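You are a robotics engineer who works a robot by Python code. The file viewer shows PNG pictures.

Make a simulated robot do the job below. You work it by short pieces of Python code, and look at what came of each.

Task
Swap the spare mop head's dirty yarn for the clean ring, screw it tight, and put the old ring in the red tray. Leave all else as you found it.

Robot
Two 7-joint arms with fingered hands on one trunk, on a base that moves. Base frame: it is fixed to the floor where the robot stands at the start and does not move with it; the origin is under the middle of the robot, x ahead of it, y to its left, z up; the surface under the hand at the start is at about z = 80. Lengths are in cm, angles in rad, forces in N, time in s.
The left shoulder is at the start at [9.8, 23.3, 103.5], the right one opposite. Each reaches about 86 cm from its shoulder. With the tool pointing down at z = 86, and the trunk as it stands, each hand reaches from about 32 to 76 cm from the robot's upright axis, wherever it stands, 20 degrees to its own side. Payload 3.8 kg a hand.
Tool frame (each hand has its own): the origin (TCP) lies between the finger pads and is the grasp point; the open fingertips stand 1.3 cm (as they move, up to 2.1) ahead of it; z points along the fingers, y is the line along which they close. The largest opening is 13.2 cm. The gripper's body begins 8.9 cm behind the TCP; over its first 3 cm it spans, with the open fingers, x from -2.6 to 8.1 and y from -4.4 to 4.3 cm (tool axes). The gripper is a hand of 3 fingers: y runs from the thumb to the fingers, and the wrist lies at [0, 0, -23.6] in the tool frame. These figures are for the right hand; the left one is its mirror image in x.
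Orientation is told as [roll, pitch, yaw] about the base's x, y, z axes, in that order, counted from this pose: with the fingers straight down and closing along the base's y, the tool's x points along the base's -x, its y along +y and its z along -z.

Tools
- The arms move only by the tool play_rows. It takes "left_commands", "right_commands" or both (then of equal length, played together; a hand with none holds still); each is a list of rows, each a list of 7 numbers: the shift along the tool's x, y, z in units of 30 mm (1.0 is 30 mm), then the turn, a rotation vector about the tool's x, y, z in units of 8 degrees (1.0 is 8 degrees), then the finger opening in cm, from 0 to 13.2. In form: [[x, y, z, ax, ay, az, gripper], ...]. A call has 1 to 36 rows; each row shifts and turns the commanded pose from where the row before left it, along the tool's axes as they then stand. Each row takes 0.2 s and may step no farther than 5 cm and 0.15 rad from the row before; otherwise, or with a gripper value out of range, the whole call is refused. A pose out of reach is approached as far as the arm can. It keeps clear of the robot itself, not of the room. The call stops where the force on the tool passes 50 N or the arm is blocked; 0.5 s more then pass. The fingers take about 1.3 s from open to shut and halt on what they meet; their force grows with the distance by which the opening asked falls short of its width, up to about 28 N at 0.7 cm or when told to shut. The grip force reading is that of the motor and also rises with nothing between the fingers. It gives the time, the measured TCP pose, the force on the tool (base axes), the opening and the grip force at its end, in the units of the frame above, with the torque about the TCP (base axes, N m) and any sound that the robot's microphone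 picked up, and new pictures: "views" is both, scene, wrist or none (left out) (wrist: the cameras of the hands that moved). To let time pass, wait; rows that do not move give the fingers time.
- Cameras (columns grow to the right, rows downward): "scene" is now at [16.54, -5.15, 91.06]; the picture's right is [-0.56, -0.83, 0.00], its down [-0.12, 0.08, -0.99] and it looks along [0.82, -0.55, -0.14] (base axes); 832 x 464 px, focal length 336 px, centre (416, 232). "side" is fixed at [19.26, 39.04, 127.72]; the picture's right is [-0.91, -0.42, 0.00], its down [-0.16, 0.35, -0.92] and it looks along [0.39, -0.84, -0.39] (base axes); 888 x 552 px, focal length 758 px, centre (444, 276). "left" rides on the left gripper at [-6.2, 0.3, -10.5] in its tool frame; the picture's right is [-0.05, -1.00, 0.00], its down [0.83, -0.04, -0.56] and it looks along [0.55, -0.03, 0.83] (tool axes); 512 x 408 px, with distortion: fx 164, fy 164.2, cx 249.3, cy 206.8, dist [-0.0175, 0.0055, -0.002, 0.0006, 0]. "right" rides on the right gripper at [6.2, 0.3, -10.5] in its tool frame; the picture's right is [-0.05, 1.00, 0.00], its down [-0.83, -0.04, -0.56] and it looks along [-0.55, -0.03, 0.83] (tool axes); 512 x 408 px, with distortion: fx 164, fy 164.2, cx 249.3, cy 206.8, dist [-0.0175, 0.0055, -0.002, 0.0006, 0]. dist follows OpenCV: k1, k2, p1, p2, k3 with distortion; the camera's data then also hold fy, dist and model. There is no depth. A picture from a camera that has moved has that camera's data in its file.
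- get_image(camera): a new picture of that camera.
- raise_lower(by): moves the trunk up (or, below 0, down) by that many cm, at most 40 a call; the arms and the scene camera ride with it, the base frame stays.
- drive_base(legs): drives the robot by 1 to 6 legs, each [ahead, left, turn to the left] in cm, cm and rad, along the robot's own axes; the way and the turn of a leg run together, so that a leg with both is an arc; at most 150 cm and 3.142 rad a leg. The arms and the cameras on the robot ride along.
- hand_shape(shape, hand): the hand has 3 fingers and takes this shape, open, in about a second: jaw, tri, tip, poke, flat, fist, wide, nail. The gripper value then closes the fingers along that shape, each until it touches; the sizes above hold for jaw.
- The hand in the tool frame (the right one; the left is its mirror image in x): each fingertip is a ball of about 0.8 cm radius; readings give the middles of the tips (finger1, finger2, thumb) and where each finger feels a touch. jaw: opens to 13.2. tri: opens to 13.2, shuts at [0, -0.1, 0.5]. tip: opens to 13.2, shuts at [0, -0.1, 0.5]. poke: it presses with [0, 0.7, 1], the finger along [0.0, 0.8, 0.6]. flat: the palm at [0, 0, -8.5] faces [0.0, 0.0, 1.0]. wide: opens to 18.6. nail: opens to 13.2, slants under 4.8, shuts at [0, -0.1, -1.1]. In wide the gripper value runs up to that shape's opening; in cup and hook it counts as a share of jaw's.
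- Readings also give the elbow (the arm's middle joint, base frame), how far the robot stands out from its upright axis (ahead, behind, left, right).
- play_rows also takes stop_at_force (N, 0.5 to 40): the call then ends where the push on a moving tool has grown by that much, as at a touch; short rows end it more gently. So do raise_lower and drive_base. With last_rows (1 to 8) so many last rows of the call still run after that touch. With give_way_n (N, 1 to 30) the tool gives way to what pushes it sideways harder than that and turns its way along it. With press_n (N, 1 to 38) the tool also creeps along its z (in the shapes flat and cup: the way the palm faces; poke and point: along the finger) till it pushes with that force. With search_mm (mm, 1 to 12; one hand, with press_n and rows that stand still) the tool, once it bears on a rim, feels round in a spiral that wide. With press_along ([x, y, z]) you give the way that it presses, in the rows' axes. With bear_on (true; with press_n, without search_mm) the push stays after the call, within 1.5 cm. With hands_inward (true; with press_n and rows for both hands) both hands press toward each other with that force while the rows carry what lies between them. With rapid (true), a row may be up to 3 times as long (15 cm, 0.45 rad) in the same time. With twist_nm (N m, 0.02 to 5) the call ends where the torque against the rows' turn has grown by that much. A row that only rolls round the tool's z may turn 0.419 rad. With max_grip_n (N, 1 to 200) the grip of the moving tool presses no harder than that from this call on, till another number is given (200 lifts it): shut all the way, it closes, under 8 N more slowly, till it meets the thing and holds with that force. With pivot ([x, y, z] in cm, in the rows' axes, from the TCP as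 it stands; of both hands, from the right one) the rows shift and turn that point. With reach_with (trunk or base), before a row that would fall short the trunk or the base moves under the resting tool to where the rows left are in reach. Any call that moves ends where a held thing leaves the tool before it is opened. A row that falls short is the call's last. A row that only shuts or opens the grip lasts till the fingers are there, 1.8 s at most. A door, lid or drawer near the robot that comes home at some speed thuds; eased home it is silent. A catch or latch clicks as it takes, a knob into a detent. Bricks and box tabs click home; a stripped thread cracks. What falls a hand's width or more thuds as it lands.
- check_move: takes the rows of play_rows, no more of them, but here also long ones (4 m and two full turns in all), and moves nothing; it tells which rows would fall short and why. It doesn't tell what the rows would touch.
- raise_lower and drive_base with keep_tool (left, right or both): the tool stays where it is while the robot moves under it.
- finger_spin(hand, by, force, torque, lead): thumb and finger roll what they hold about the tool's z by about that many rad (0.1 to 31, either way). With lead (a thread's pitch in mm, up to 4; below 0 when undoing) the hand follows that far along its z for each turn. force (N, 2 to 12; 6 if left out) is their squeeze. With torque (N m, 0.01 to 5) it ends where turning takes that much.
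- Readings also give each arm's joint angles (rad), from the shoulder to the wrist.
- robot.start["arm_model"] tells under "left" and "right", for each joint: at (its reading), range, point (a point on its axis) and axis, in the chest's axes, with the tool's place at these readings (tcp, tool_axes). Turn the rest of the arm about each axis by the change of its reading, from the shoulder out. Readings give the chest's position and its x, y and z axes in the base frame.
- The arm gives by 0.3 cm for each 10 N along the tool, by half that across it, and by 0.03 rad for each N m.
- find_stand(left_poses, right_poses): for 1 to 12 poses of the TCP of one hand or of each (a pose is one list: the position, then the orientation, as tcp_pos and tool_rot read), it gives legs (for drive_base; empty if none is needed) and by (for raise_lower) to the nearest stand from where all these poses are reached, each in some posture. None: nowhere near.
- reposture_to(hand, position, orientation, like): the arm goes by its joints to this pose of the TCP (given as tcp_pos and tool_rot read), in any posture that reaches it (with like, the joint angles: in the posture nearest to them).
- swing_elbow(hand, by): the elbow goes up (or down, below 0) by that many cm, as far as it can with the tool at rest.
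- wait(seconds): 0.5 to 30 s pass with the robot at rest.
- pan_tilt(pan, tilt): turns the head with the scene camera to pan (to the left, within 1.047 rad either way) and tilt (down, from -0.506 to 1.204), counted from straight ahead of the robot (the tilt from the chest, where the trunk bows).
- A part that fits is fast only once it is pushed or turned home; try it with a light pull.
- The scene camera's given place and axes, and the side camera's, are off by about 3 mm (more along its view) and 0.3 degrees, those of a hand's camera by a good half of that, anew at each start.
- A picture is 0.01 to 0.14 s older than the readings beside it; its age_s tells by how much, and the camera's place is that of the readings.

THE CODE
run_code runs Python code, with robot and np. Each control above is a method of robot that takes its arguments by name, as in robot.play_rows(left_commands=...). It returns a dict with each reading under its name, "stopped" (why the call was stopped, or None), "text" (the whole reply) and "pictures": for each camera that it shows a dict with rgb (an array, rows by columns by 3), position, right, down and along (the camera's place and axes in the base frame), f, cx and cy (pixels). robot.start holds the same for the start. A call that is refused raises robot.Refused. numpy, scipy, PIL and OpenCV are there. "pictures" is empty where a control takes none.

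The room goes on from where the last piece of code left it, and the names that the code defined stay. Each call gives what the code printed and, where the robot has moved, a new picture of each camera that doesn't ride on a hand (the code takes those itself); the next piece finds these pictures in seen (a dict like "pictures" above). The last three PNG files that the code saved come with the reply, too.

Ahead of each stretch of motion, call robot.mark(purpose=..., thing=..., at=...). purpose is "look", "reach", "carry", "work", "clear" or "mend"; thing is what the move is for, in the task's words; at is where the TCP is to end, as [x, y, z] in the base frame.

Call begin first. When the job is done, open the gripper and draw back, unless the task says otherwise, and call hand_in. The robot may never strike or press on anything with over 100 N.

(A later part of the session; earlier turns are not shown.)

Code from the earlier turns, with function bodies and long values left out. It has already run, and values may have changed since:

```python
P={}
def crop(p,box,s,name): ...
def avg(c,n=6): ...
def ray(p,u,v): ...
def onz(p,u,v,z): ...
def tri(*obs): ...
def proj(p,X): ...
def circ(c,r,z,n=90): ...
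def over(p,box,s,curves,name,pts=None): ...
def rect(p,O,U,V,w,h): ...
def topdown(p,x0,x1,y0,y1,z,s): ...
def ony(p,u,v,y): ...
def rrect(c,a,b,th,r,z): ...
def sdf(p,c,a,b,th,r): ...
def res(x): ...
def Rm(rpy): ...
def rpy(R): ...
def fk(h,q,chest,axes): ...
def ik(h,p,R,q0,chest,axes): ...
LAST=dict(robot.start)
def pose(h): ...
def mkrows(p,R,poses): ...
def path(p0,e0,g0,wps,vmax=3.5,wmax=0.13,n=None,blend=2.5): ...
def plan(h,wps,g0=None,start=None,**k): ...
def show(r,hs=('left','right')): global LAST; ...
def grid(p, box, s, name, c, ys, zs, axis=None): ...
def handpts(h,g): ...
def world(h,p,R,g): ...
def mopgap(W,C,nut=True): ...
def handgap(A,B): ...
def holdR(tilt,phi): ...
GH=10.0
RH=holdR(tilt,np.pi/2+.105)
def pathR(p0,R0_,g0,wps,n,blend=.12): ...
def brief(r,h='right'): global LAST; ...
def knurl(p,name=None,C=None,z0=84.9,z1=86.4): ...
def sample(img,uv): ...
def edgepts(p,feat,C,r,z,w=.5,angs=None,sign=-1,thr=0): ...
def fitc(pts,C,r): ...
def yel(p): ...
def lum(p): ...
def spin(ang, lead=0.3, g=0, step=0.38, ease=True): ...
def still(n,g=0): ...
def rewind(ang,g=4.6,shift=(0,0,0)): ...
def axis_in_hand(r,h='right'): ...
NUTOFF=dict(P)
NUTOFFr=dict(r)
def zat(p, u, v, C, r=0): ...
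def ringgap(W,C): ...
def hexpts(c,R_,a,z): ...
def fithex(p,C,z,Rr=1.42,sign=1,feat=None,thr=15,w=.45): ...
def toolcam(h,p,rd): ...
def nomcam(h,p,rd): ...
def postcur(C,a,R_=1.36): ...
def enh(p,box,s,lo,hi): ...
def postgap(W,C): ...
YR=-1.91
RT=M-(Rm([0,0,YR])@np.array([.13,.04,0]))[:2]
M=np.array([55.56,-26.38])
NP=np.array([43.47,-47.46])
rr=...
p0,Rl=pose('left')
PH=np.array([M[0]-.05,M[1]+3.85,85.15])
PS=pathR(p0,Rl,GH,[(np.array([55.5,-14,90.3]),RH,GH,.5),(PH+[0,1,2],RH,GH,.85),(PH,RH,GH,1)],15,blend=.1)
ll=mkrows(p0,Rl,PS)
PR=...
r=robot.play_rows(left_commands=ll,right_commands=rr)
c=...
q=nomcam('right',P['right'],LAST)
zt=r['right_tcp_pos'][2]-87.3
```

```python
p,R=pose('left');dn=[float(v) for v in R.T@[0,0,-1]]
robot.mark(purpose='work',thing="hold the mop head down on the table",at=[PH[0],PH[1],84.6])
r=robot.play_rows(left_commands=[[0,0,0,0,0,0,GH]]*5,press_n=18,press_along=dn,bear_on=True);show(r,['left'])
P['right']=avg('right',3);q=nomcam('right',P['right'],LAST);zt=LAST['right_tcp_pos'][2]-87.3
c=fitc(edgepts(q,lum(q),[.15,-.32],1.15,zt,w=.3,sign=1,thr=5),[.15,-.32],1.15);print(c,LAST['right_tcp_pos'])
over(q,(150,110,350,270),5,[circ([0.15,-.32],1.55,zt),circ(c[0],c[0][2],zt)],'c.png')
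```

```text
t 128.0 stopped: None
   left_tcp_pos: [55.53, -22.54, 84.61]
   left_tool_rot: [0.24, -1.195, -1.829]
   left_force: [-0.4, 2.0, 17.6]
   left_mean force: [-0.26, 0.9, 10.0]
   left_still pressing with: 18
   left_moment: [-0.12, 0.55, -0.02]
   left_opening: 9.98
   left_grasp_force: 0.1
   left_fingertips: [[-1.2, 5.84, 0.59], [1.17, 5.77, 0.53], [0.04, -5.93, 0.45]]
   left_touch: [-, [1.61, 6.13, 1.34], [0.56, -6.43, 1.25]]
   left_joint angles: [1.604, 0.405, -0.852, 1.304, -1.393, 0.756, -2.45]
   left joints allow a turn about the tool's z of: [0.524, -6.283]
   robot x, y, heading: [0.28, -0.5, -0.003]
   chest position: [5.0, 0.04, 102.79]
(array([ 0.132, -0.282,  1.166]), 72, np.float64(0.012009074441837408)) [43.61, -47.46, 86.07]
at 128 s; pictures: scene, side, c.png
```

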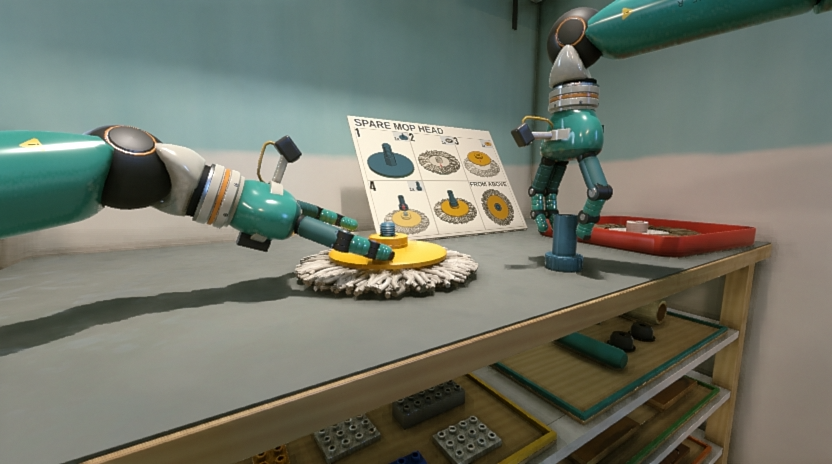

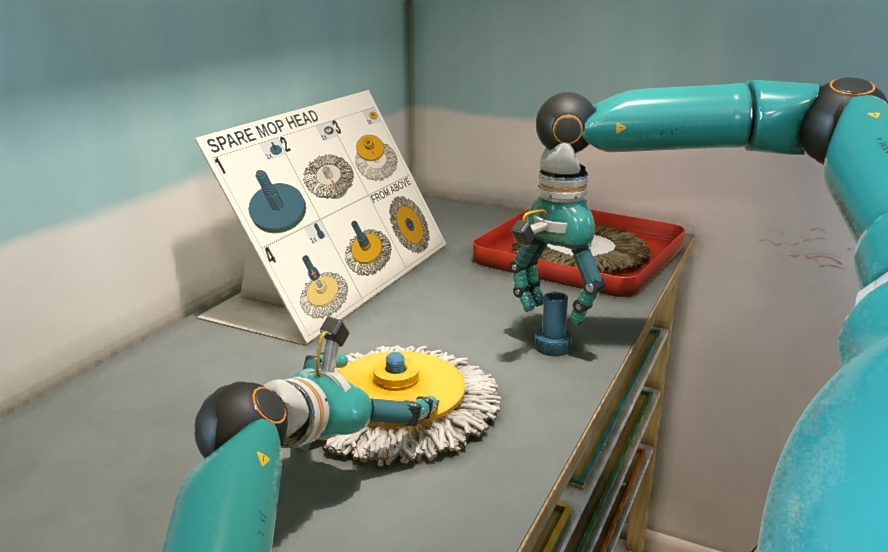

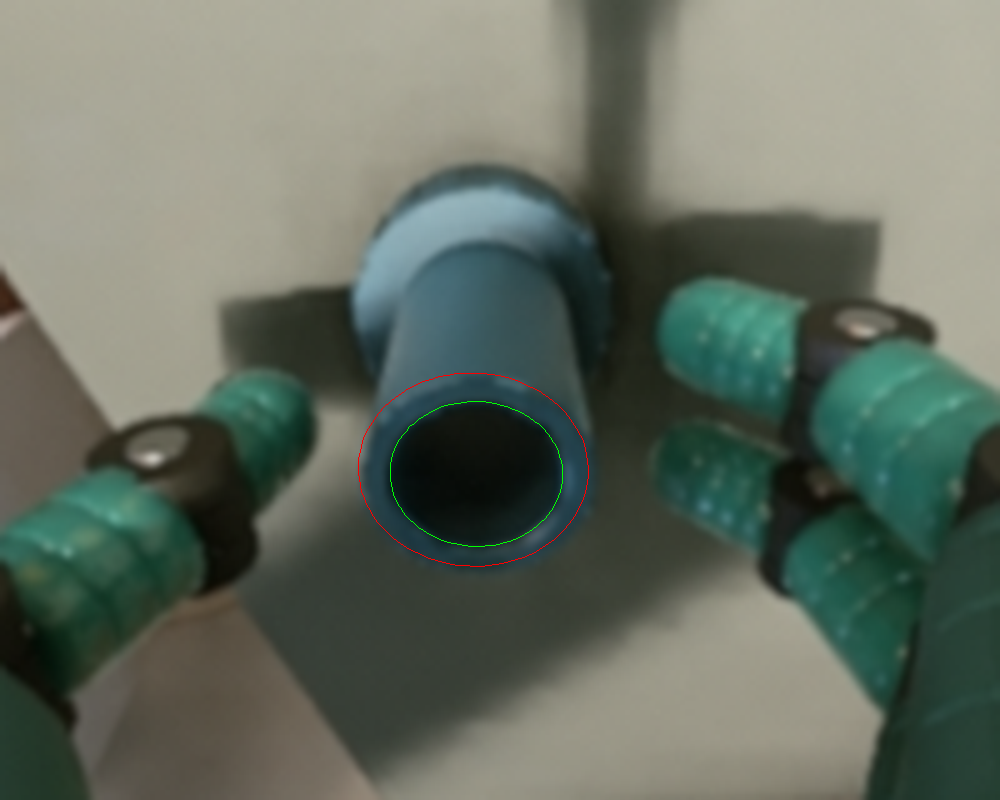

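```python
robot.mark(purpose='reach',thing="the socket nut",at=[43.4,-47.3,83.95])
w=np.array([.6,1,.7,.3]);w/=w.sum()
r=robot.play_rows(right_commands=[[.1*k/3,-.31*k/3,2.05*k/3,0,0,0,4.6] for k in w]+still(2),max_grip_n=200);brief(r)
ax=axis_in_hand(r);print(ax);ZG=r['right_tcp_pos'][2]
YS=-1.33
RT=M-(Rm([0,0,YS])@np.r_[ax,0])[:2];print(RT)
rr=plan('right',[([*r['right_tcp_pos'][:2],88],[0,0,-1.87],0),([47.5,-40,92.6],[0,0,-1.7],0),([*RT,92.6],[0,0,YS],0),([*RT,91.0],[0,0,YS],0)],g0=0,vmax=2.8,blend=1.5)
c=robot.check_move(right_commands=rr)['text'];print(c)
assert c.startswith('every')
robot.mark(purpose='carry',thing="the socket nut, onto the stud",at=[*RT,89.6])
r=robot.play_rows(right_commands=rr);show(r)
for c in ['scene','right','left','side']: P[c]=avg(c,4)
crop(P['left'],(180,60,320,200),7,'c.png');crop(P['scene'],(345,165,430,255),11,'a.png');crop(P['side'],(350,270,440,400),8,'b.png')
```

```text
131.5 None pos [43.39, -47.29, 83.94] rot [0.001, -0.002, -1.895] F [-1.3, -0.5, 1.3] [0.11, 0.26, 0.29] M [0.0, -0.01, -0.02] open 2.14 grip 27.5 | other F [1.1, 1.0, 17.0] M [-0.1, 0.51, 0.01] {}
    tips [[1.23, 1.72, 0.48], [-1.17, 1.82, 0.49], [-0.02, -2.05, 0.27]] touch [[0.87, 1.25, 0.45], [-0.91, 1.23, 0.51], [-0.01, -1.34, 0.31]]
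[-0.042  0.049]
[ 55.502 -26.351]
every row is in reach
right fingertips at the last pose, as now bent (base frame): [[56.8, -24.8, 90.6], [57.4, -27.1, 90.6], [53.5, -26.9, 90.8]]
t 134.7 stopped: None
   left_tcp_pos: [55.58, -22.54, 84.62]
   left_tool_rot: [0.237, -1.197, -1.825]
   left_force: [-0.1, 1.8, 17.5]
   left_still pressing with: 18
   left_moment: [-0.11, 0.5, -0.02]
   left_opening: 10.07
   left_grasp_force: 0.1
   left_fingertips: [[-1.2, 5.84, 0.59], [1.17, 5.77, 0.53], [0.04, -5.93, 0.45]]
   left_touch: [-, [1.59, 6.17, 1.29], [0.46, -6.51, 1.31]]
   left_joint angles: [1.606, 0.407, -0.852, 1.306, -1.395, 0.754, -2.445]
   right_tcp_pos: [55.42, -26.21, 91.01]
   right_tool_rot: [0.002, 0.003, -1.329]
   right_force: [0.4, -1.2, -0.9]
   right_moment: [-0.01, -0.02, 0.01]
   right_opening: 2.14
   right_grasp_force: 27.7
   right_fingertips: [[1.23, 1.72, 0.48], [-1.17, 1.82, 0.49], [-0.02, -2.05, 0.27]]
   right_touch: [[0.86, 1.35, 0.55], [-0.95, 1.29, 0.5], [-0.01, -1.43, 0.44]]
   right_joint angles: [-0.571, 2.543, 1.173, 1.419, -1.066, 1.45, -2.775]
   right joints allow a turn about the tool's z of: [5.76, -0.175]
   robot x, y, heading: [0.28, -0.5, -0.003]
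   chest position: [4.92, -0.07, 102.77]
at 135 s; pictures: scene, side, c.png, a.png, b.png
```

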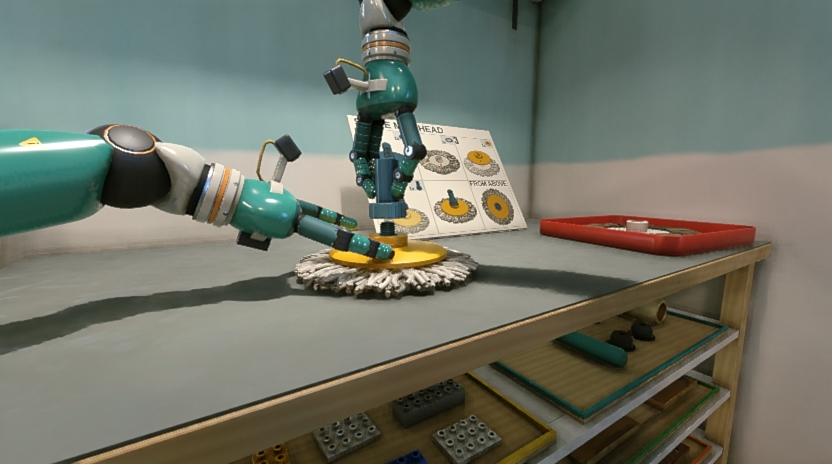

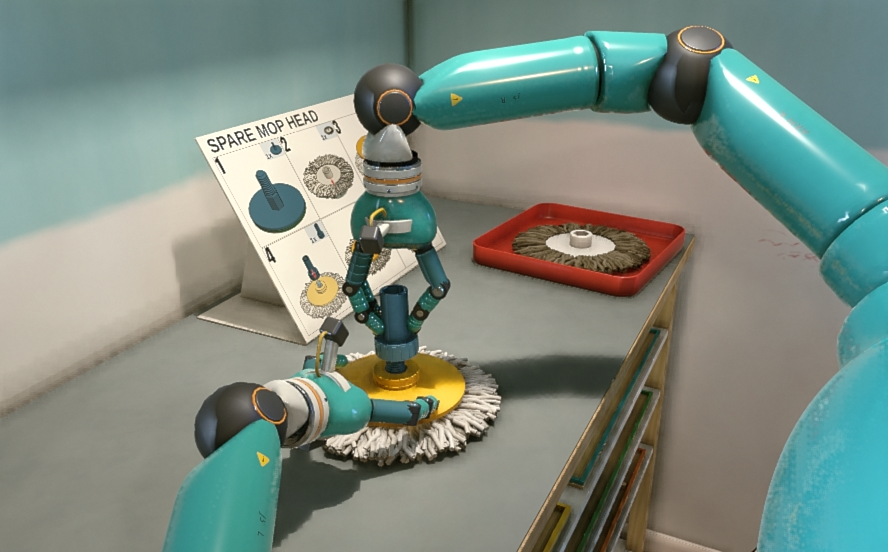

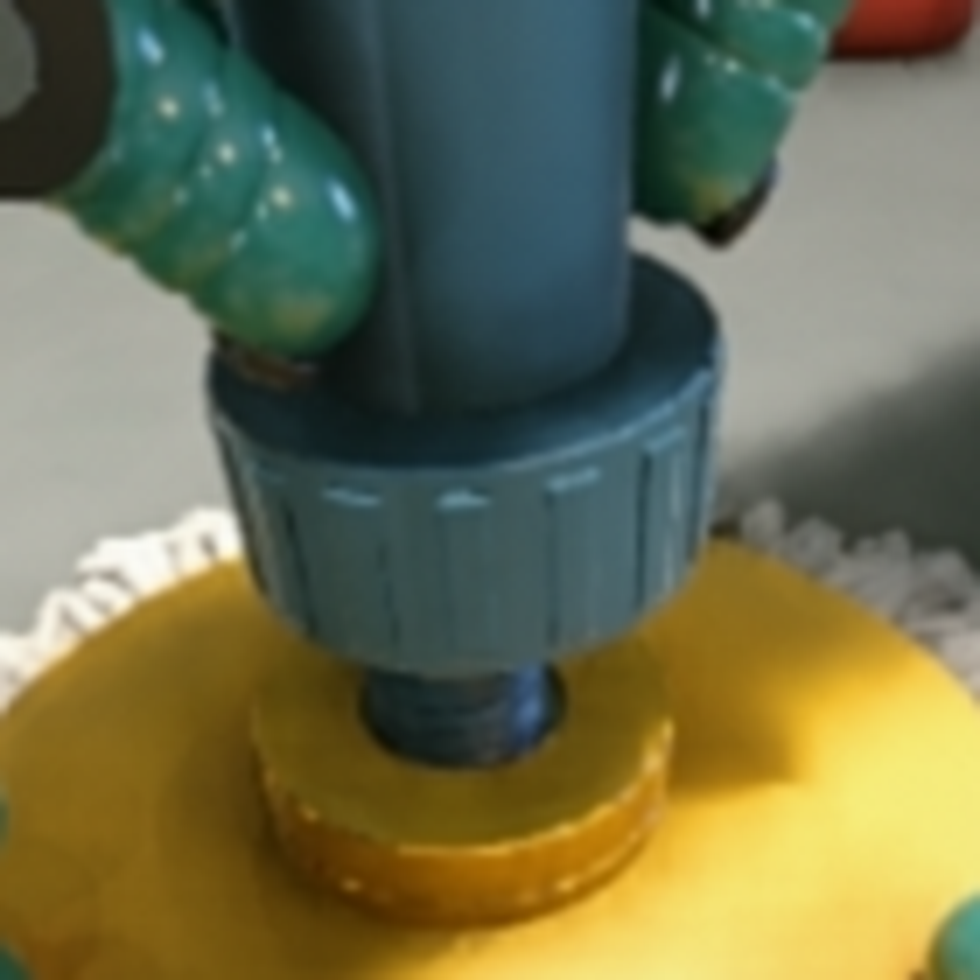

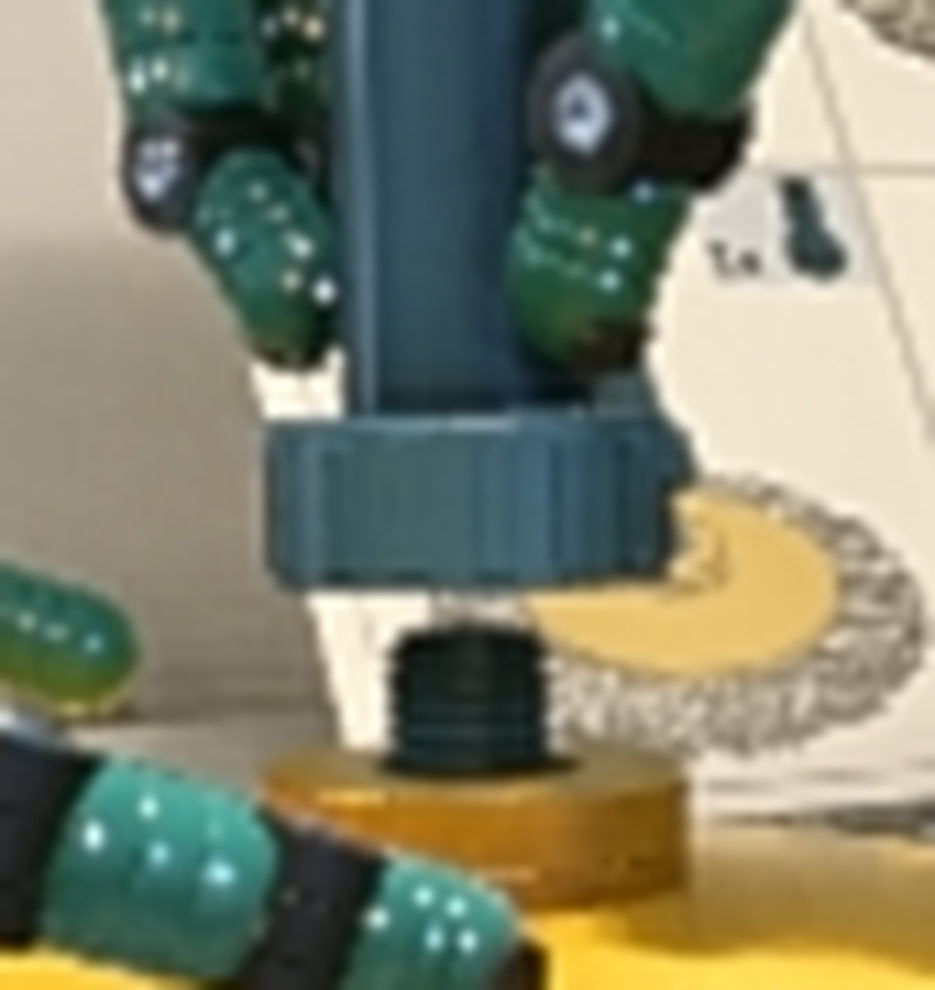

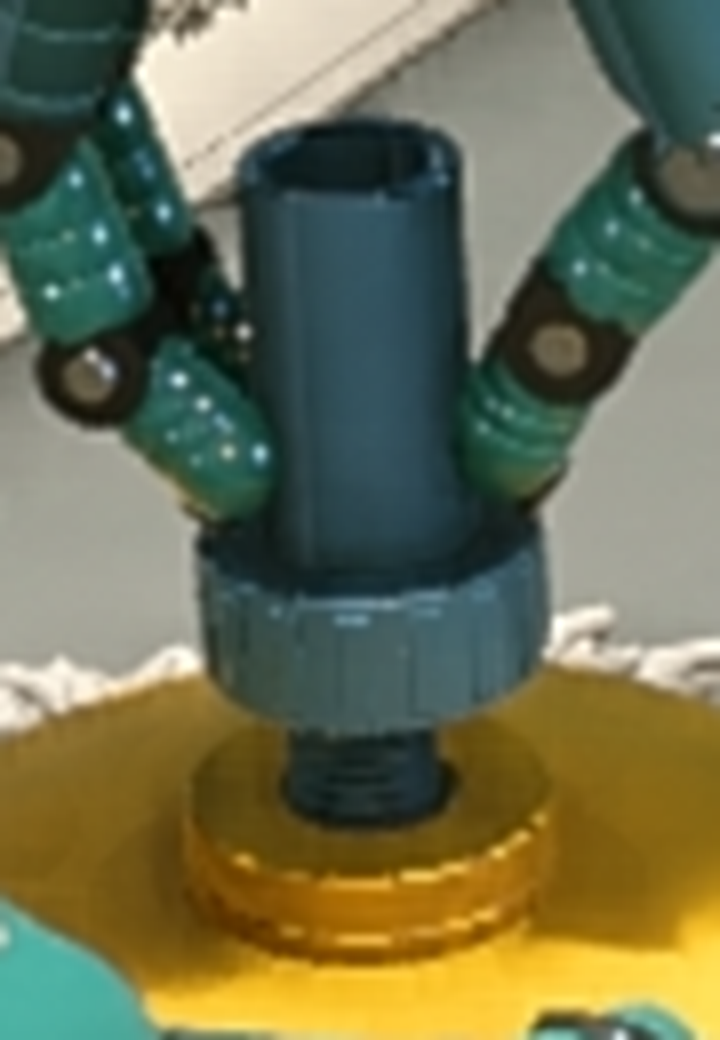

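```python
cur=[circ([55.42,-26.3],2.47,87.05),circ([55.42,-26.3],2.47,88.85),circ([55.42,-26.3],1.55,94.35),circ([55.45,-26.42],2.55,84.67),circ([55.45,-26.42],1,85.6)]
over(P['left'],(180,0,320,200),5.5,cur,'c.png');over(P['scene'],(350,145,425,255),10,cur,'a.png');over(P['side'],(355,275,435,395),9,cur,'b.png')
q=nomcam('right',P['right'],LAST)
print('bore in tool',fitc(edgepts(q,lum(q),[0,0],1.15,-3.36,w=.3,sign=1,thr=5),[0,0],1.15))
q0=nomcam('right',NUTOFF['right'],NUTOFFr)
print('bore in tool, when taken off',fitc(edgepts(q0,lum(q0),[0,0],1.15,-3.36,w=.3,sign=1,thr=5),[0,0],1.15))
```

```text
bore in tool (array([-0.046,  0.034,  1.162]), 69, np.float64(0.027433811407699737))
bore in tool, when taken off (array([0.073, 0.035, 1.185]), 72, np.float64(0.0191081525555723))
at 135 s; pictures: c.png, a.png, b.png
```

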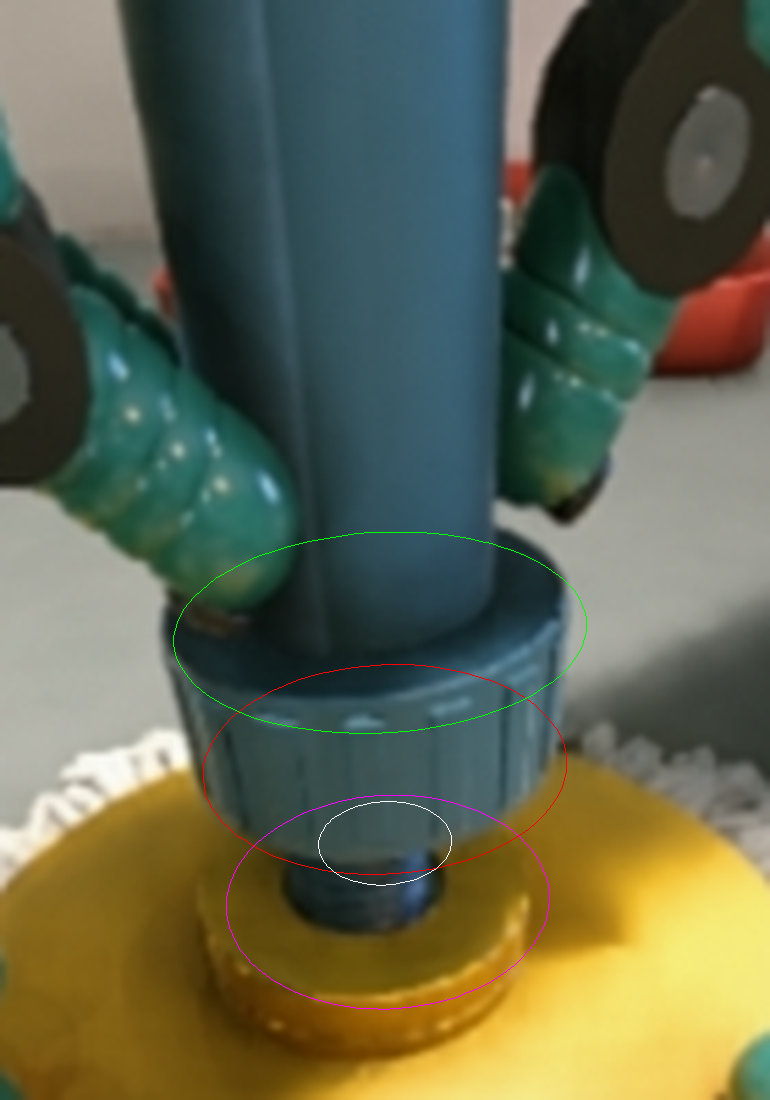

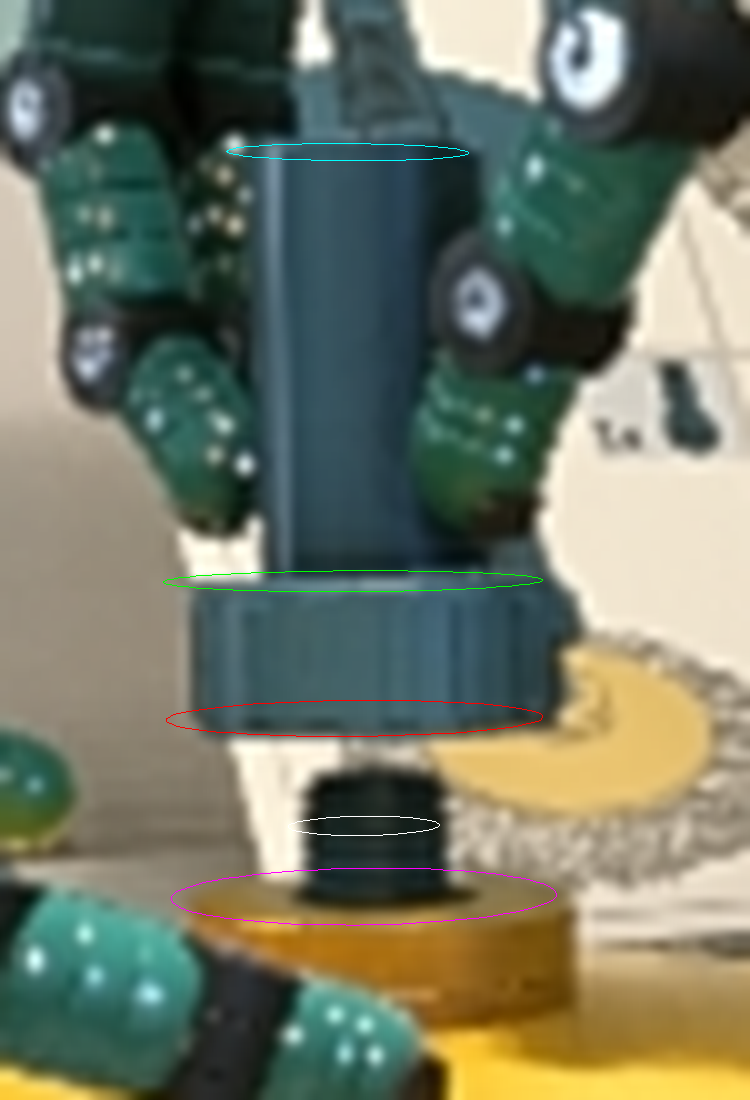

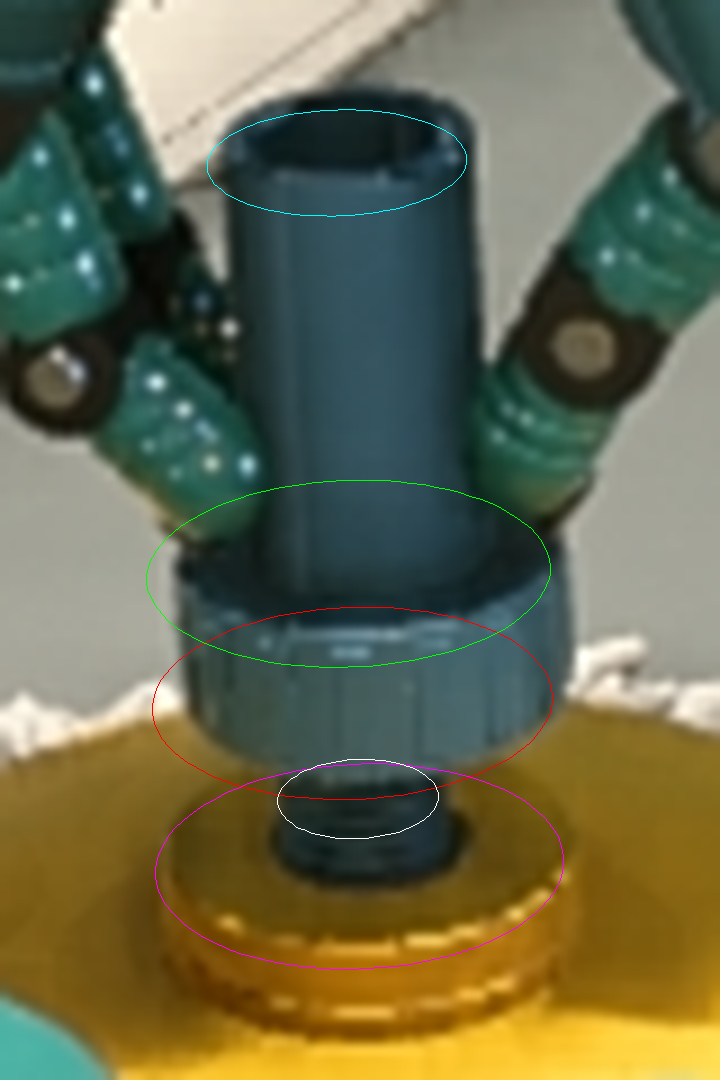

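```python
p,R=pose('right');d=R.T@np.array([.21,-.01,0])
r=robot.play_rows(right_commands=[[d[0]/3,d[1]/3,.06,0,0,0,0]]+[[0,0,.08,0,0,0,0]]*9,stop_at_force=3);brief(r)
for c in ['scene','left','side']: P[c]=avg(c,4)
crop(P['left'],(180,60,320,200),7,'c.png');crop(P['scene'],(345,165,430,255),11,'a.png');crop(P['side'],(350,270,440,400),8,'b.png')
```

```text
136.8 stopped in row 8 (right hand): the force on the tool changed by as much as was asked; the commanded pose now lies on the row's line, as far along as the tool got pos [55.63, -26.32, 89.56] rot [0.006, 0.004, -1.329] F [0.1, 0.2, 0.9] None M [0.0, -0.07, 0.0] open 2.2 grip 28.1 | other F [0.4, 0.5, 17.5] M [-0.16, 0.54, -0.04] {}
    tips [[1.23, 1.72, 0.48], [-1.17, 1.68, 0.52], [-0.02, -2.05, 0.27]] touch [[0.88, 1.2, 0.53], [-0.9, 1.34, 0.49], [0.01, -1.36, 0.28]]
at 137 s; pictures: scene, side, c.png, a.png, b.png
```

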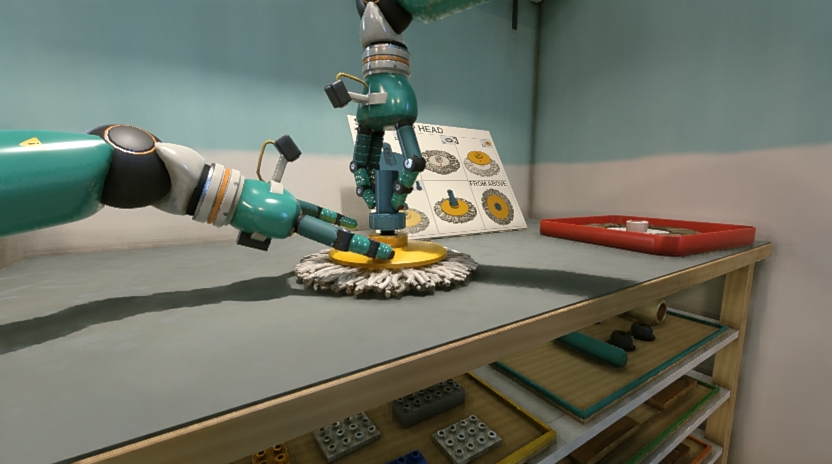

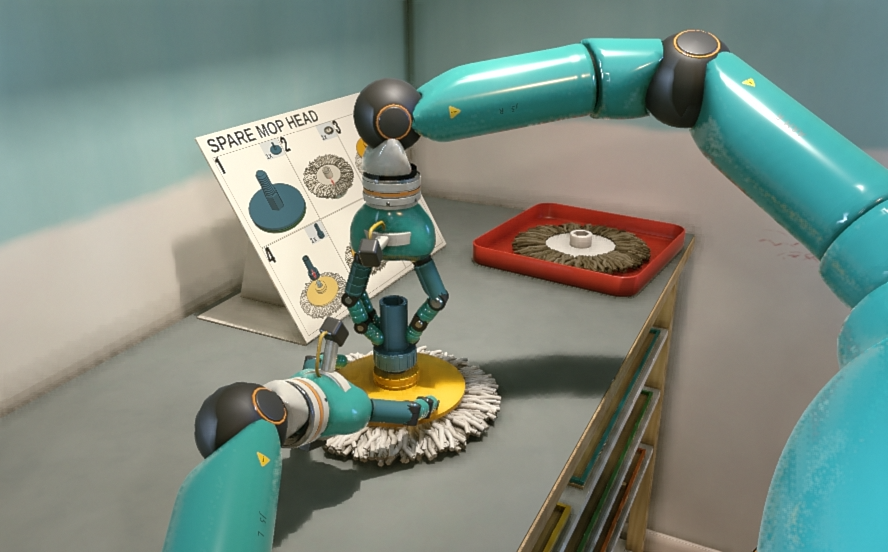

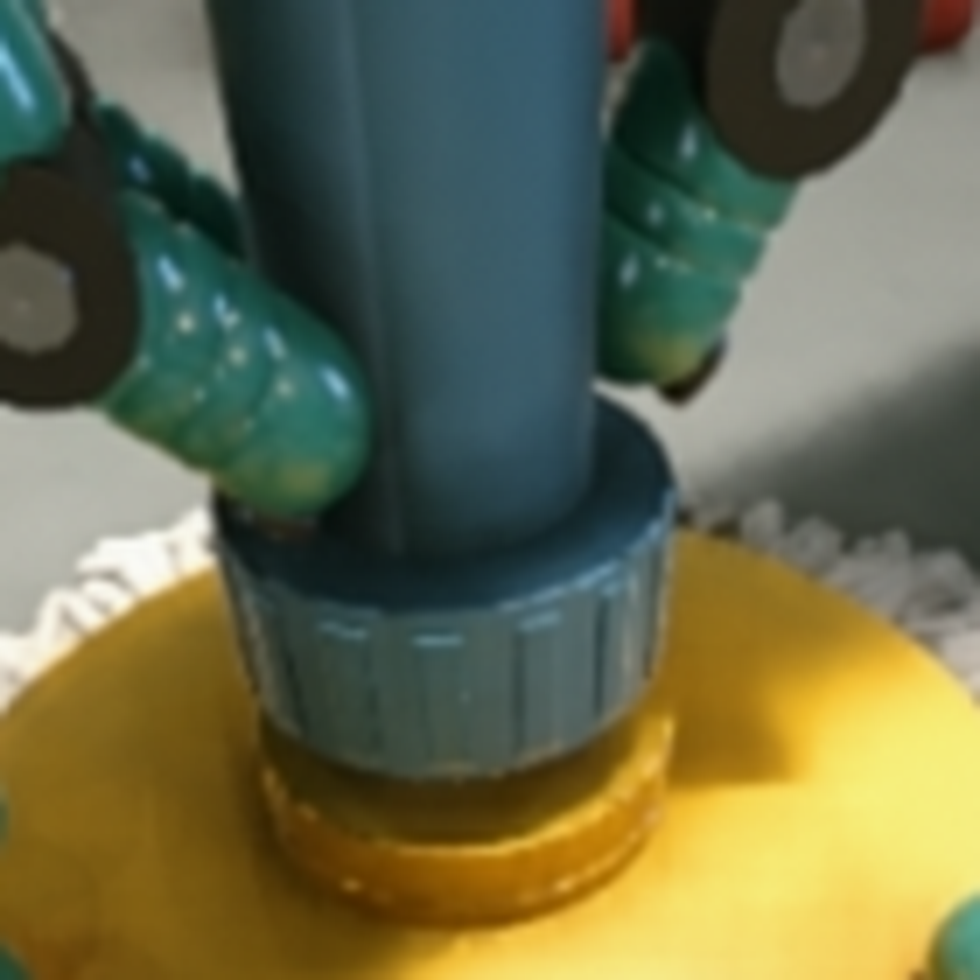

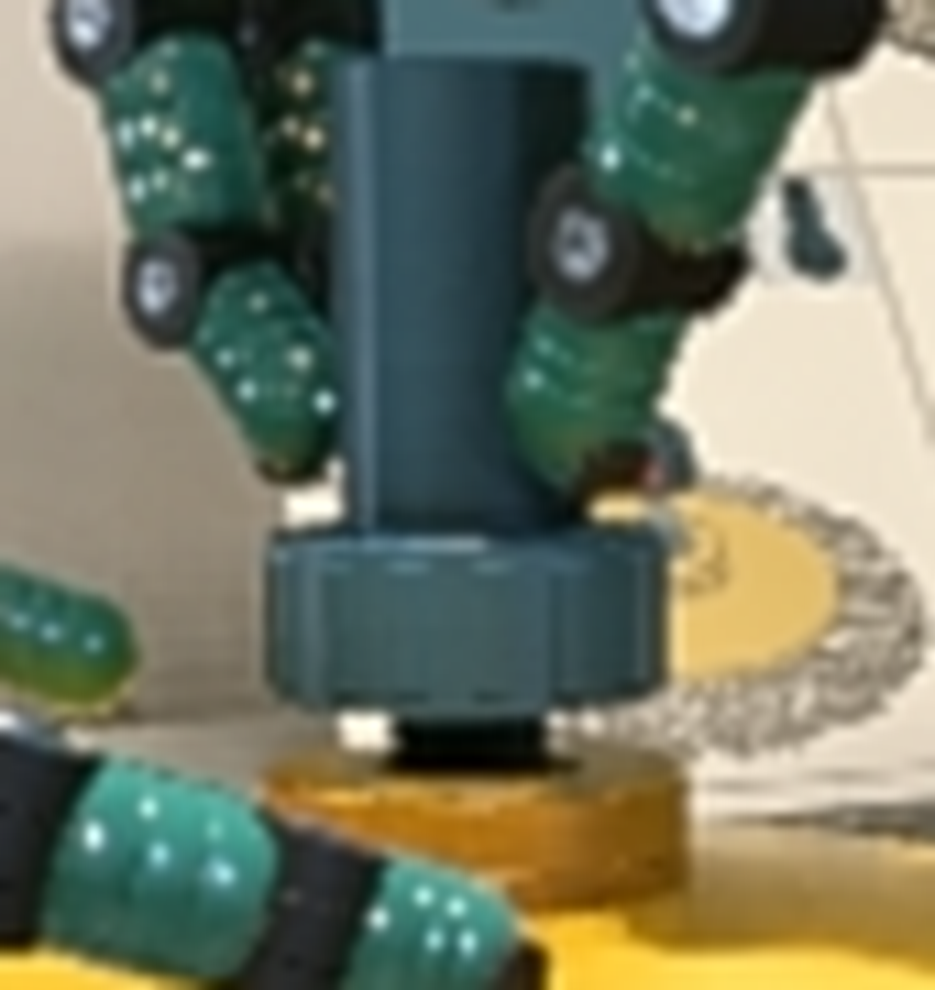

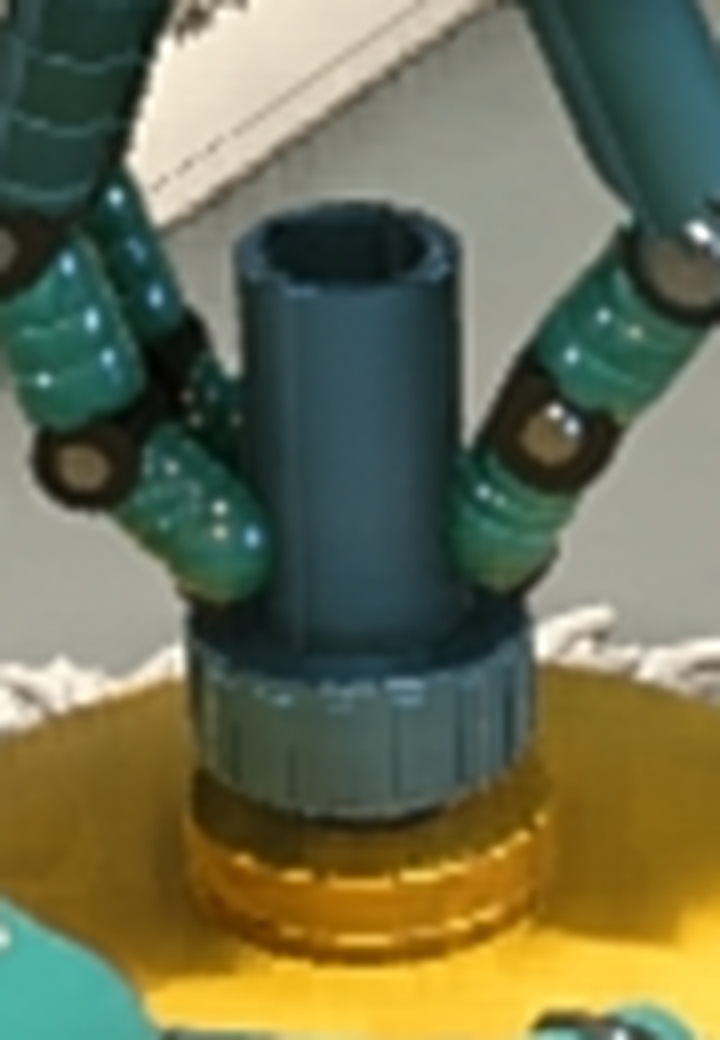

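```python
robot.mark(purpose='work',thing="screw the socket nut on",at=[55.6,-26.35,89.3])
r=robot.play_rows(right_commands=spin(5.6,lead=.3,step=.38),pivot=[0,.04,0],press_n=3,twist_nm=.2);brief(r)
print([l for l in r['text'].split('\n') if 'allow' in l or 'press' in l or 'sound' in l])
for c in ['scene','left']: P[c]=avg(c,4)
crop(P['left'],(100,0,400,300),3.5,'c.png');crop(P['scene'],(345,165,430,255),11,'a.png')
```

```text
140.7 None pos [55.53, -26.42, 89.42] rot [0.001, -0.004, -0.643] F [-1.0, -0.7, 0.8] None M [0.04, -0.02, 0.08] open 2.24 grip 27.7 | other F [0.3, 2.6, 17.8] M [-0.1, 0.57, -0.03] {}
    tips [[1.18, 1.63, 0.45], [-1.17, 1.68, 0.52], [-0.02, -2.05, 0.27]] touch [[0.88, 1.21, 0.51], [-0.96, 1.32, 0.54], [-0.07, -1.48, 0.42]]
['left_still pressing with: 18', "right joints allow a turn about the tool's z of: [0.175, -5.76]"]
at 141 s; pictures: scene, side, c.png, a.png
```

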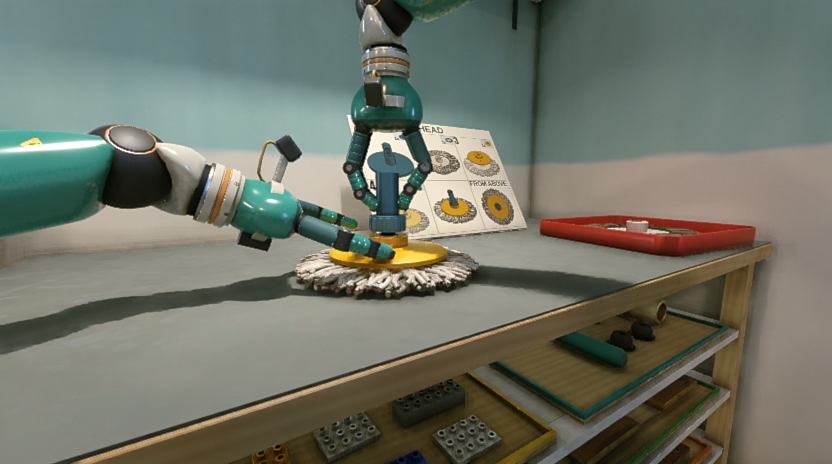

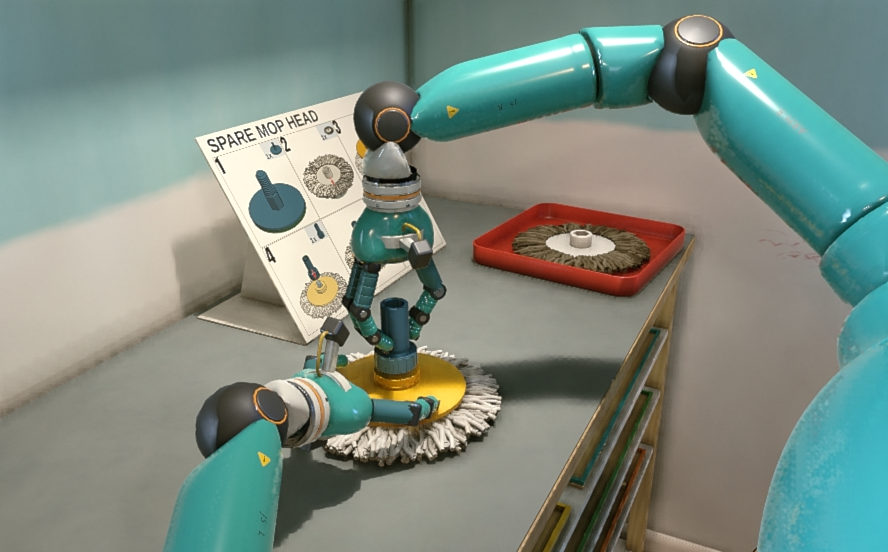

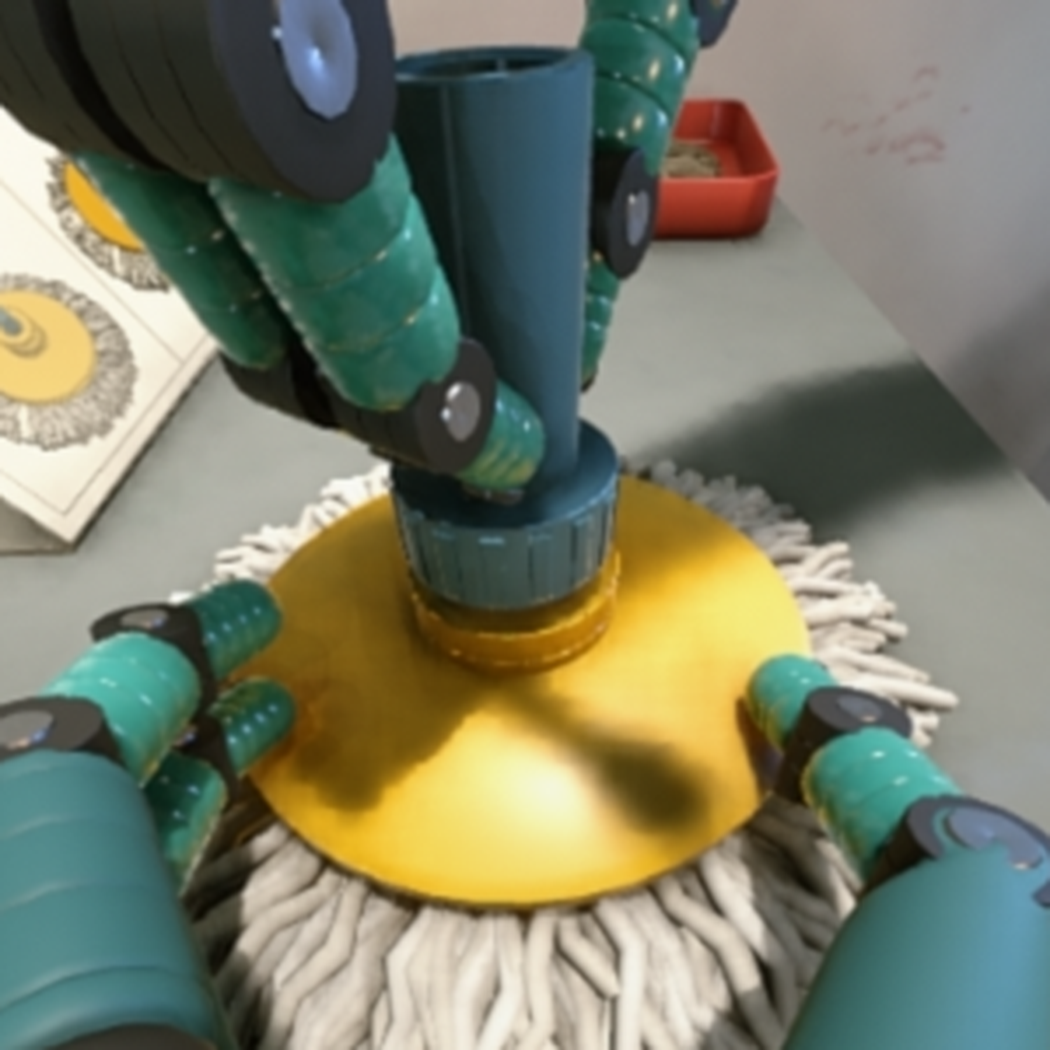

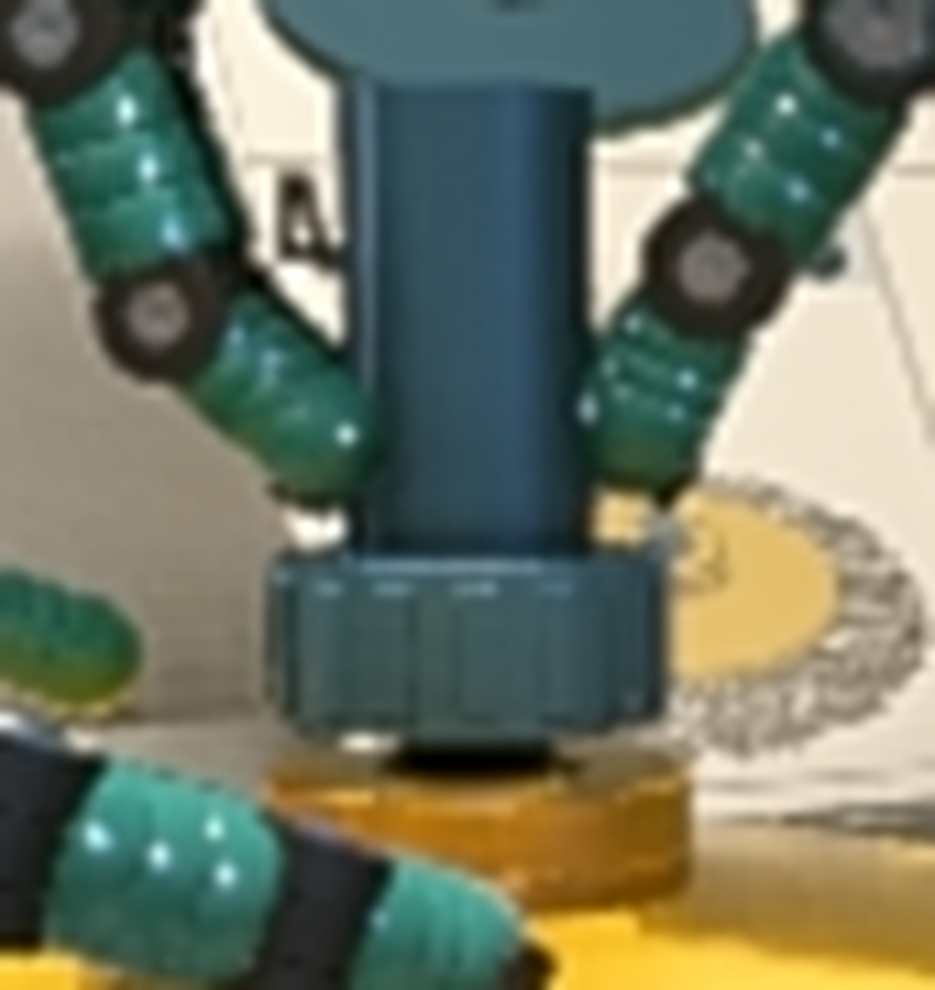

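```python
r=robot.play_rows(right_commands=rewind(-5.6,g=4.2,shift=(0,-.05,0))+still(1));brief(r)
PV=[*map(float,axis_in_hand(r)),0];print(PV)
r=robot.play_rows(right_commands=spin(5.6,lead=.3,step=.38),pivot=PV,press_n=2,twist_nm=.2);brief(r)
print([l for l in r['text'].split('\n') if 'allow' in l or 'press' in l or 'sound' in l])
for c in ['scene','left']: P[c]=avg(c,4)
crop(P['left'],(100,0,400,300),3.5,'c.png');crop(P['scene'],(345,165,430,255),11,'a.png')
```

```text
146.4 None pos [55.52, -26.43, 89.39] rot [-0.001, -0.001, -1.328] F [-0.6, -0.2, -0.5] None M [-0.02, 0.0, 0.07] open 2.4 grip 19.6 | other F [0.2, 1.9, 18.9] M [-0.14, 0.61, -0.05] {}
    tips [[1.25, 1.94, 0.53], [-1.2, 1.88, 0.51], [-0.01, -2.07, 0.46]] touch [[0.8, 1.43, 0.5], [-0.89, 1.35, 0.52], [0.15, -1.53, 0.35]]
[0.06912836319995096, 0.10809183600201056, 0]
150.4 None pos [55.54, -26.65, 88.85] rot [0.001, 0.005, -0.65] F [-0.8, -2.1, 1.0] None M [0.0, -0.01, 0.01] open 2.39 grip 27.5 | other F [0.7, 2.3, 18.6] M [-0.09, 0.57, -0.08] {}
    tips [[1.29, 1.77, 0.39], [-1.14, 1.81, 0.55], [-0.02, -1.99, 0.3]] touch [[0.8, 1.42, 0.36], [-0.84, 1.32, 0.53], [0.11, -1.35, 0.31]]
['left_still pressing with: 18', "right joints allow a turn about the tool's z of: [0.175, -5.76]"]
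at 150 s; pictures: scene, side, c.png, a.png
```

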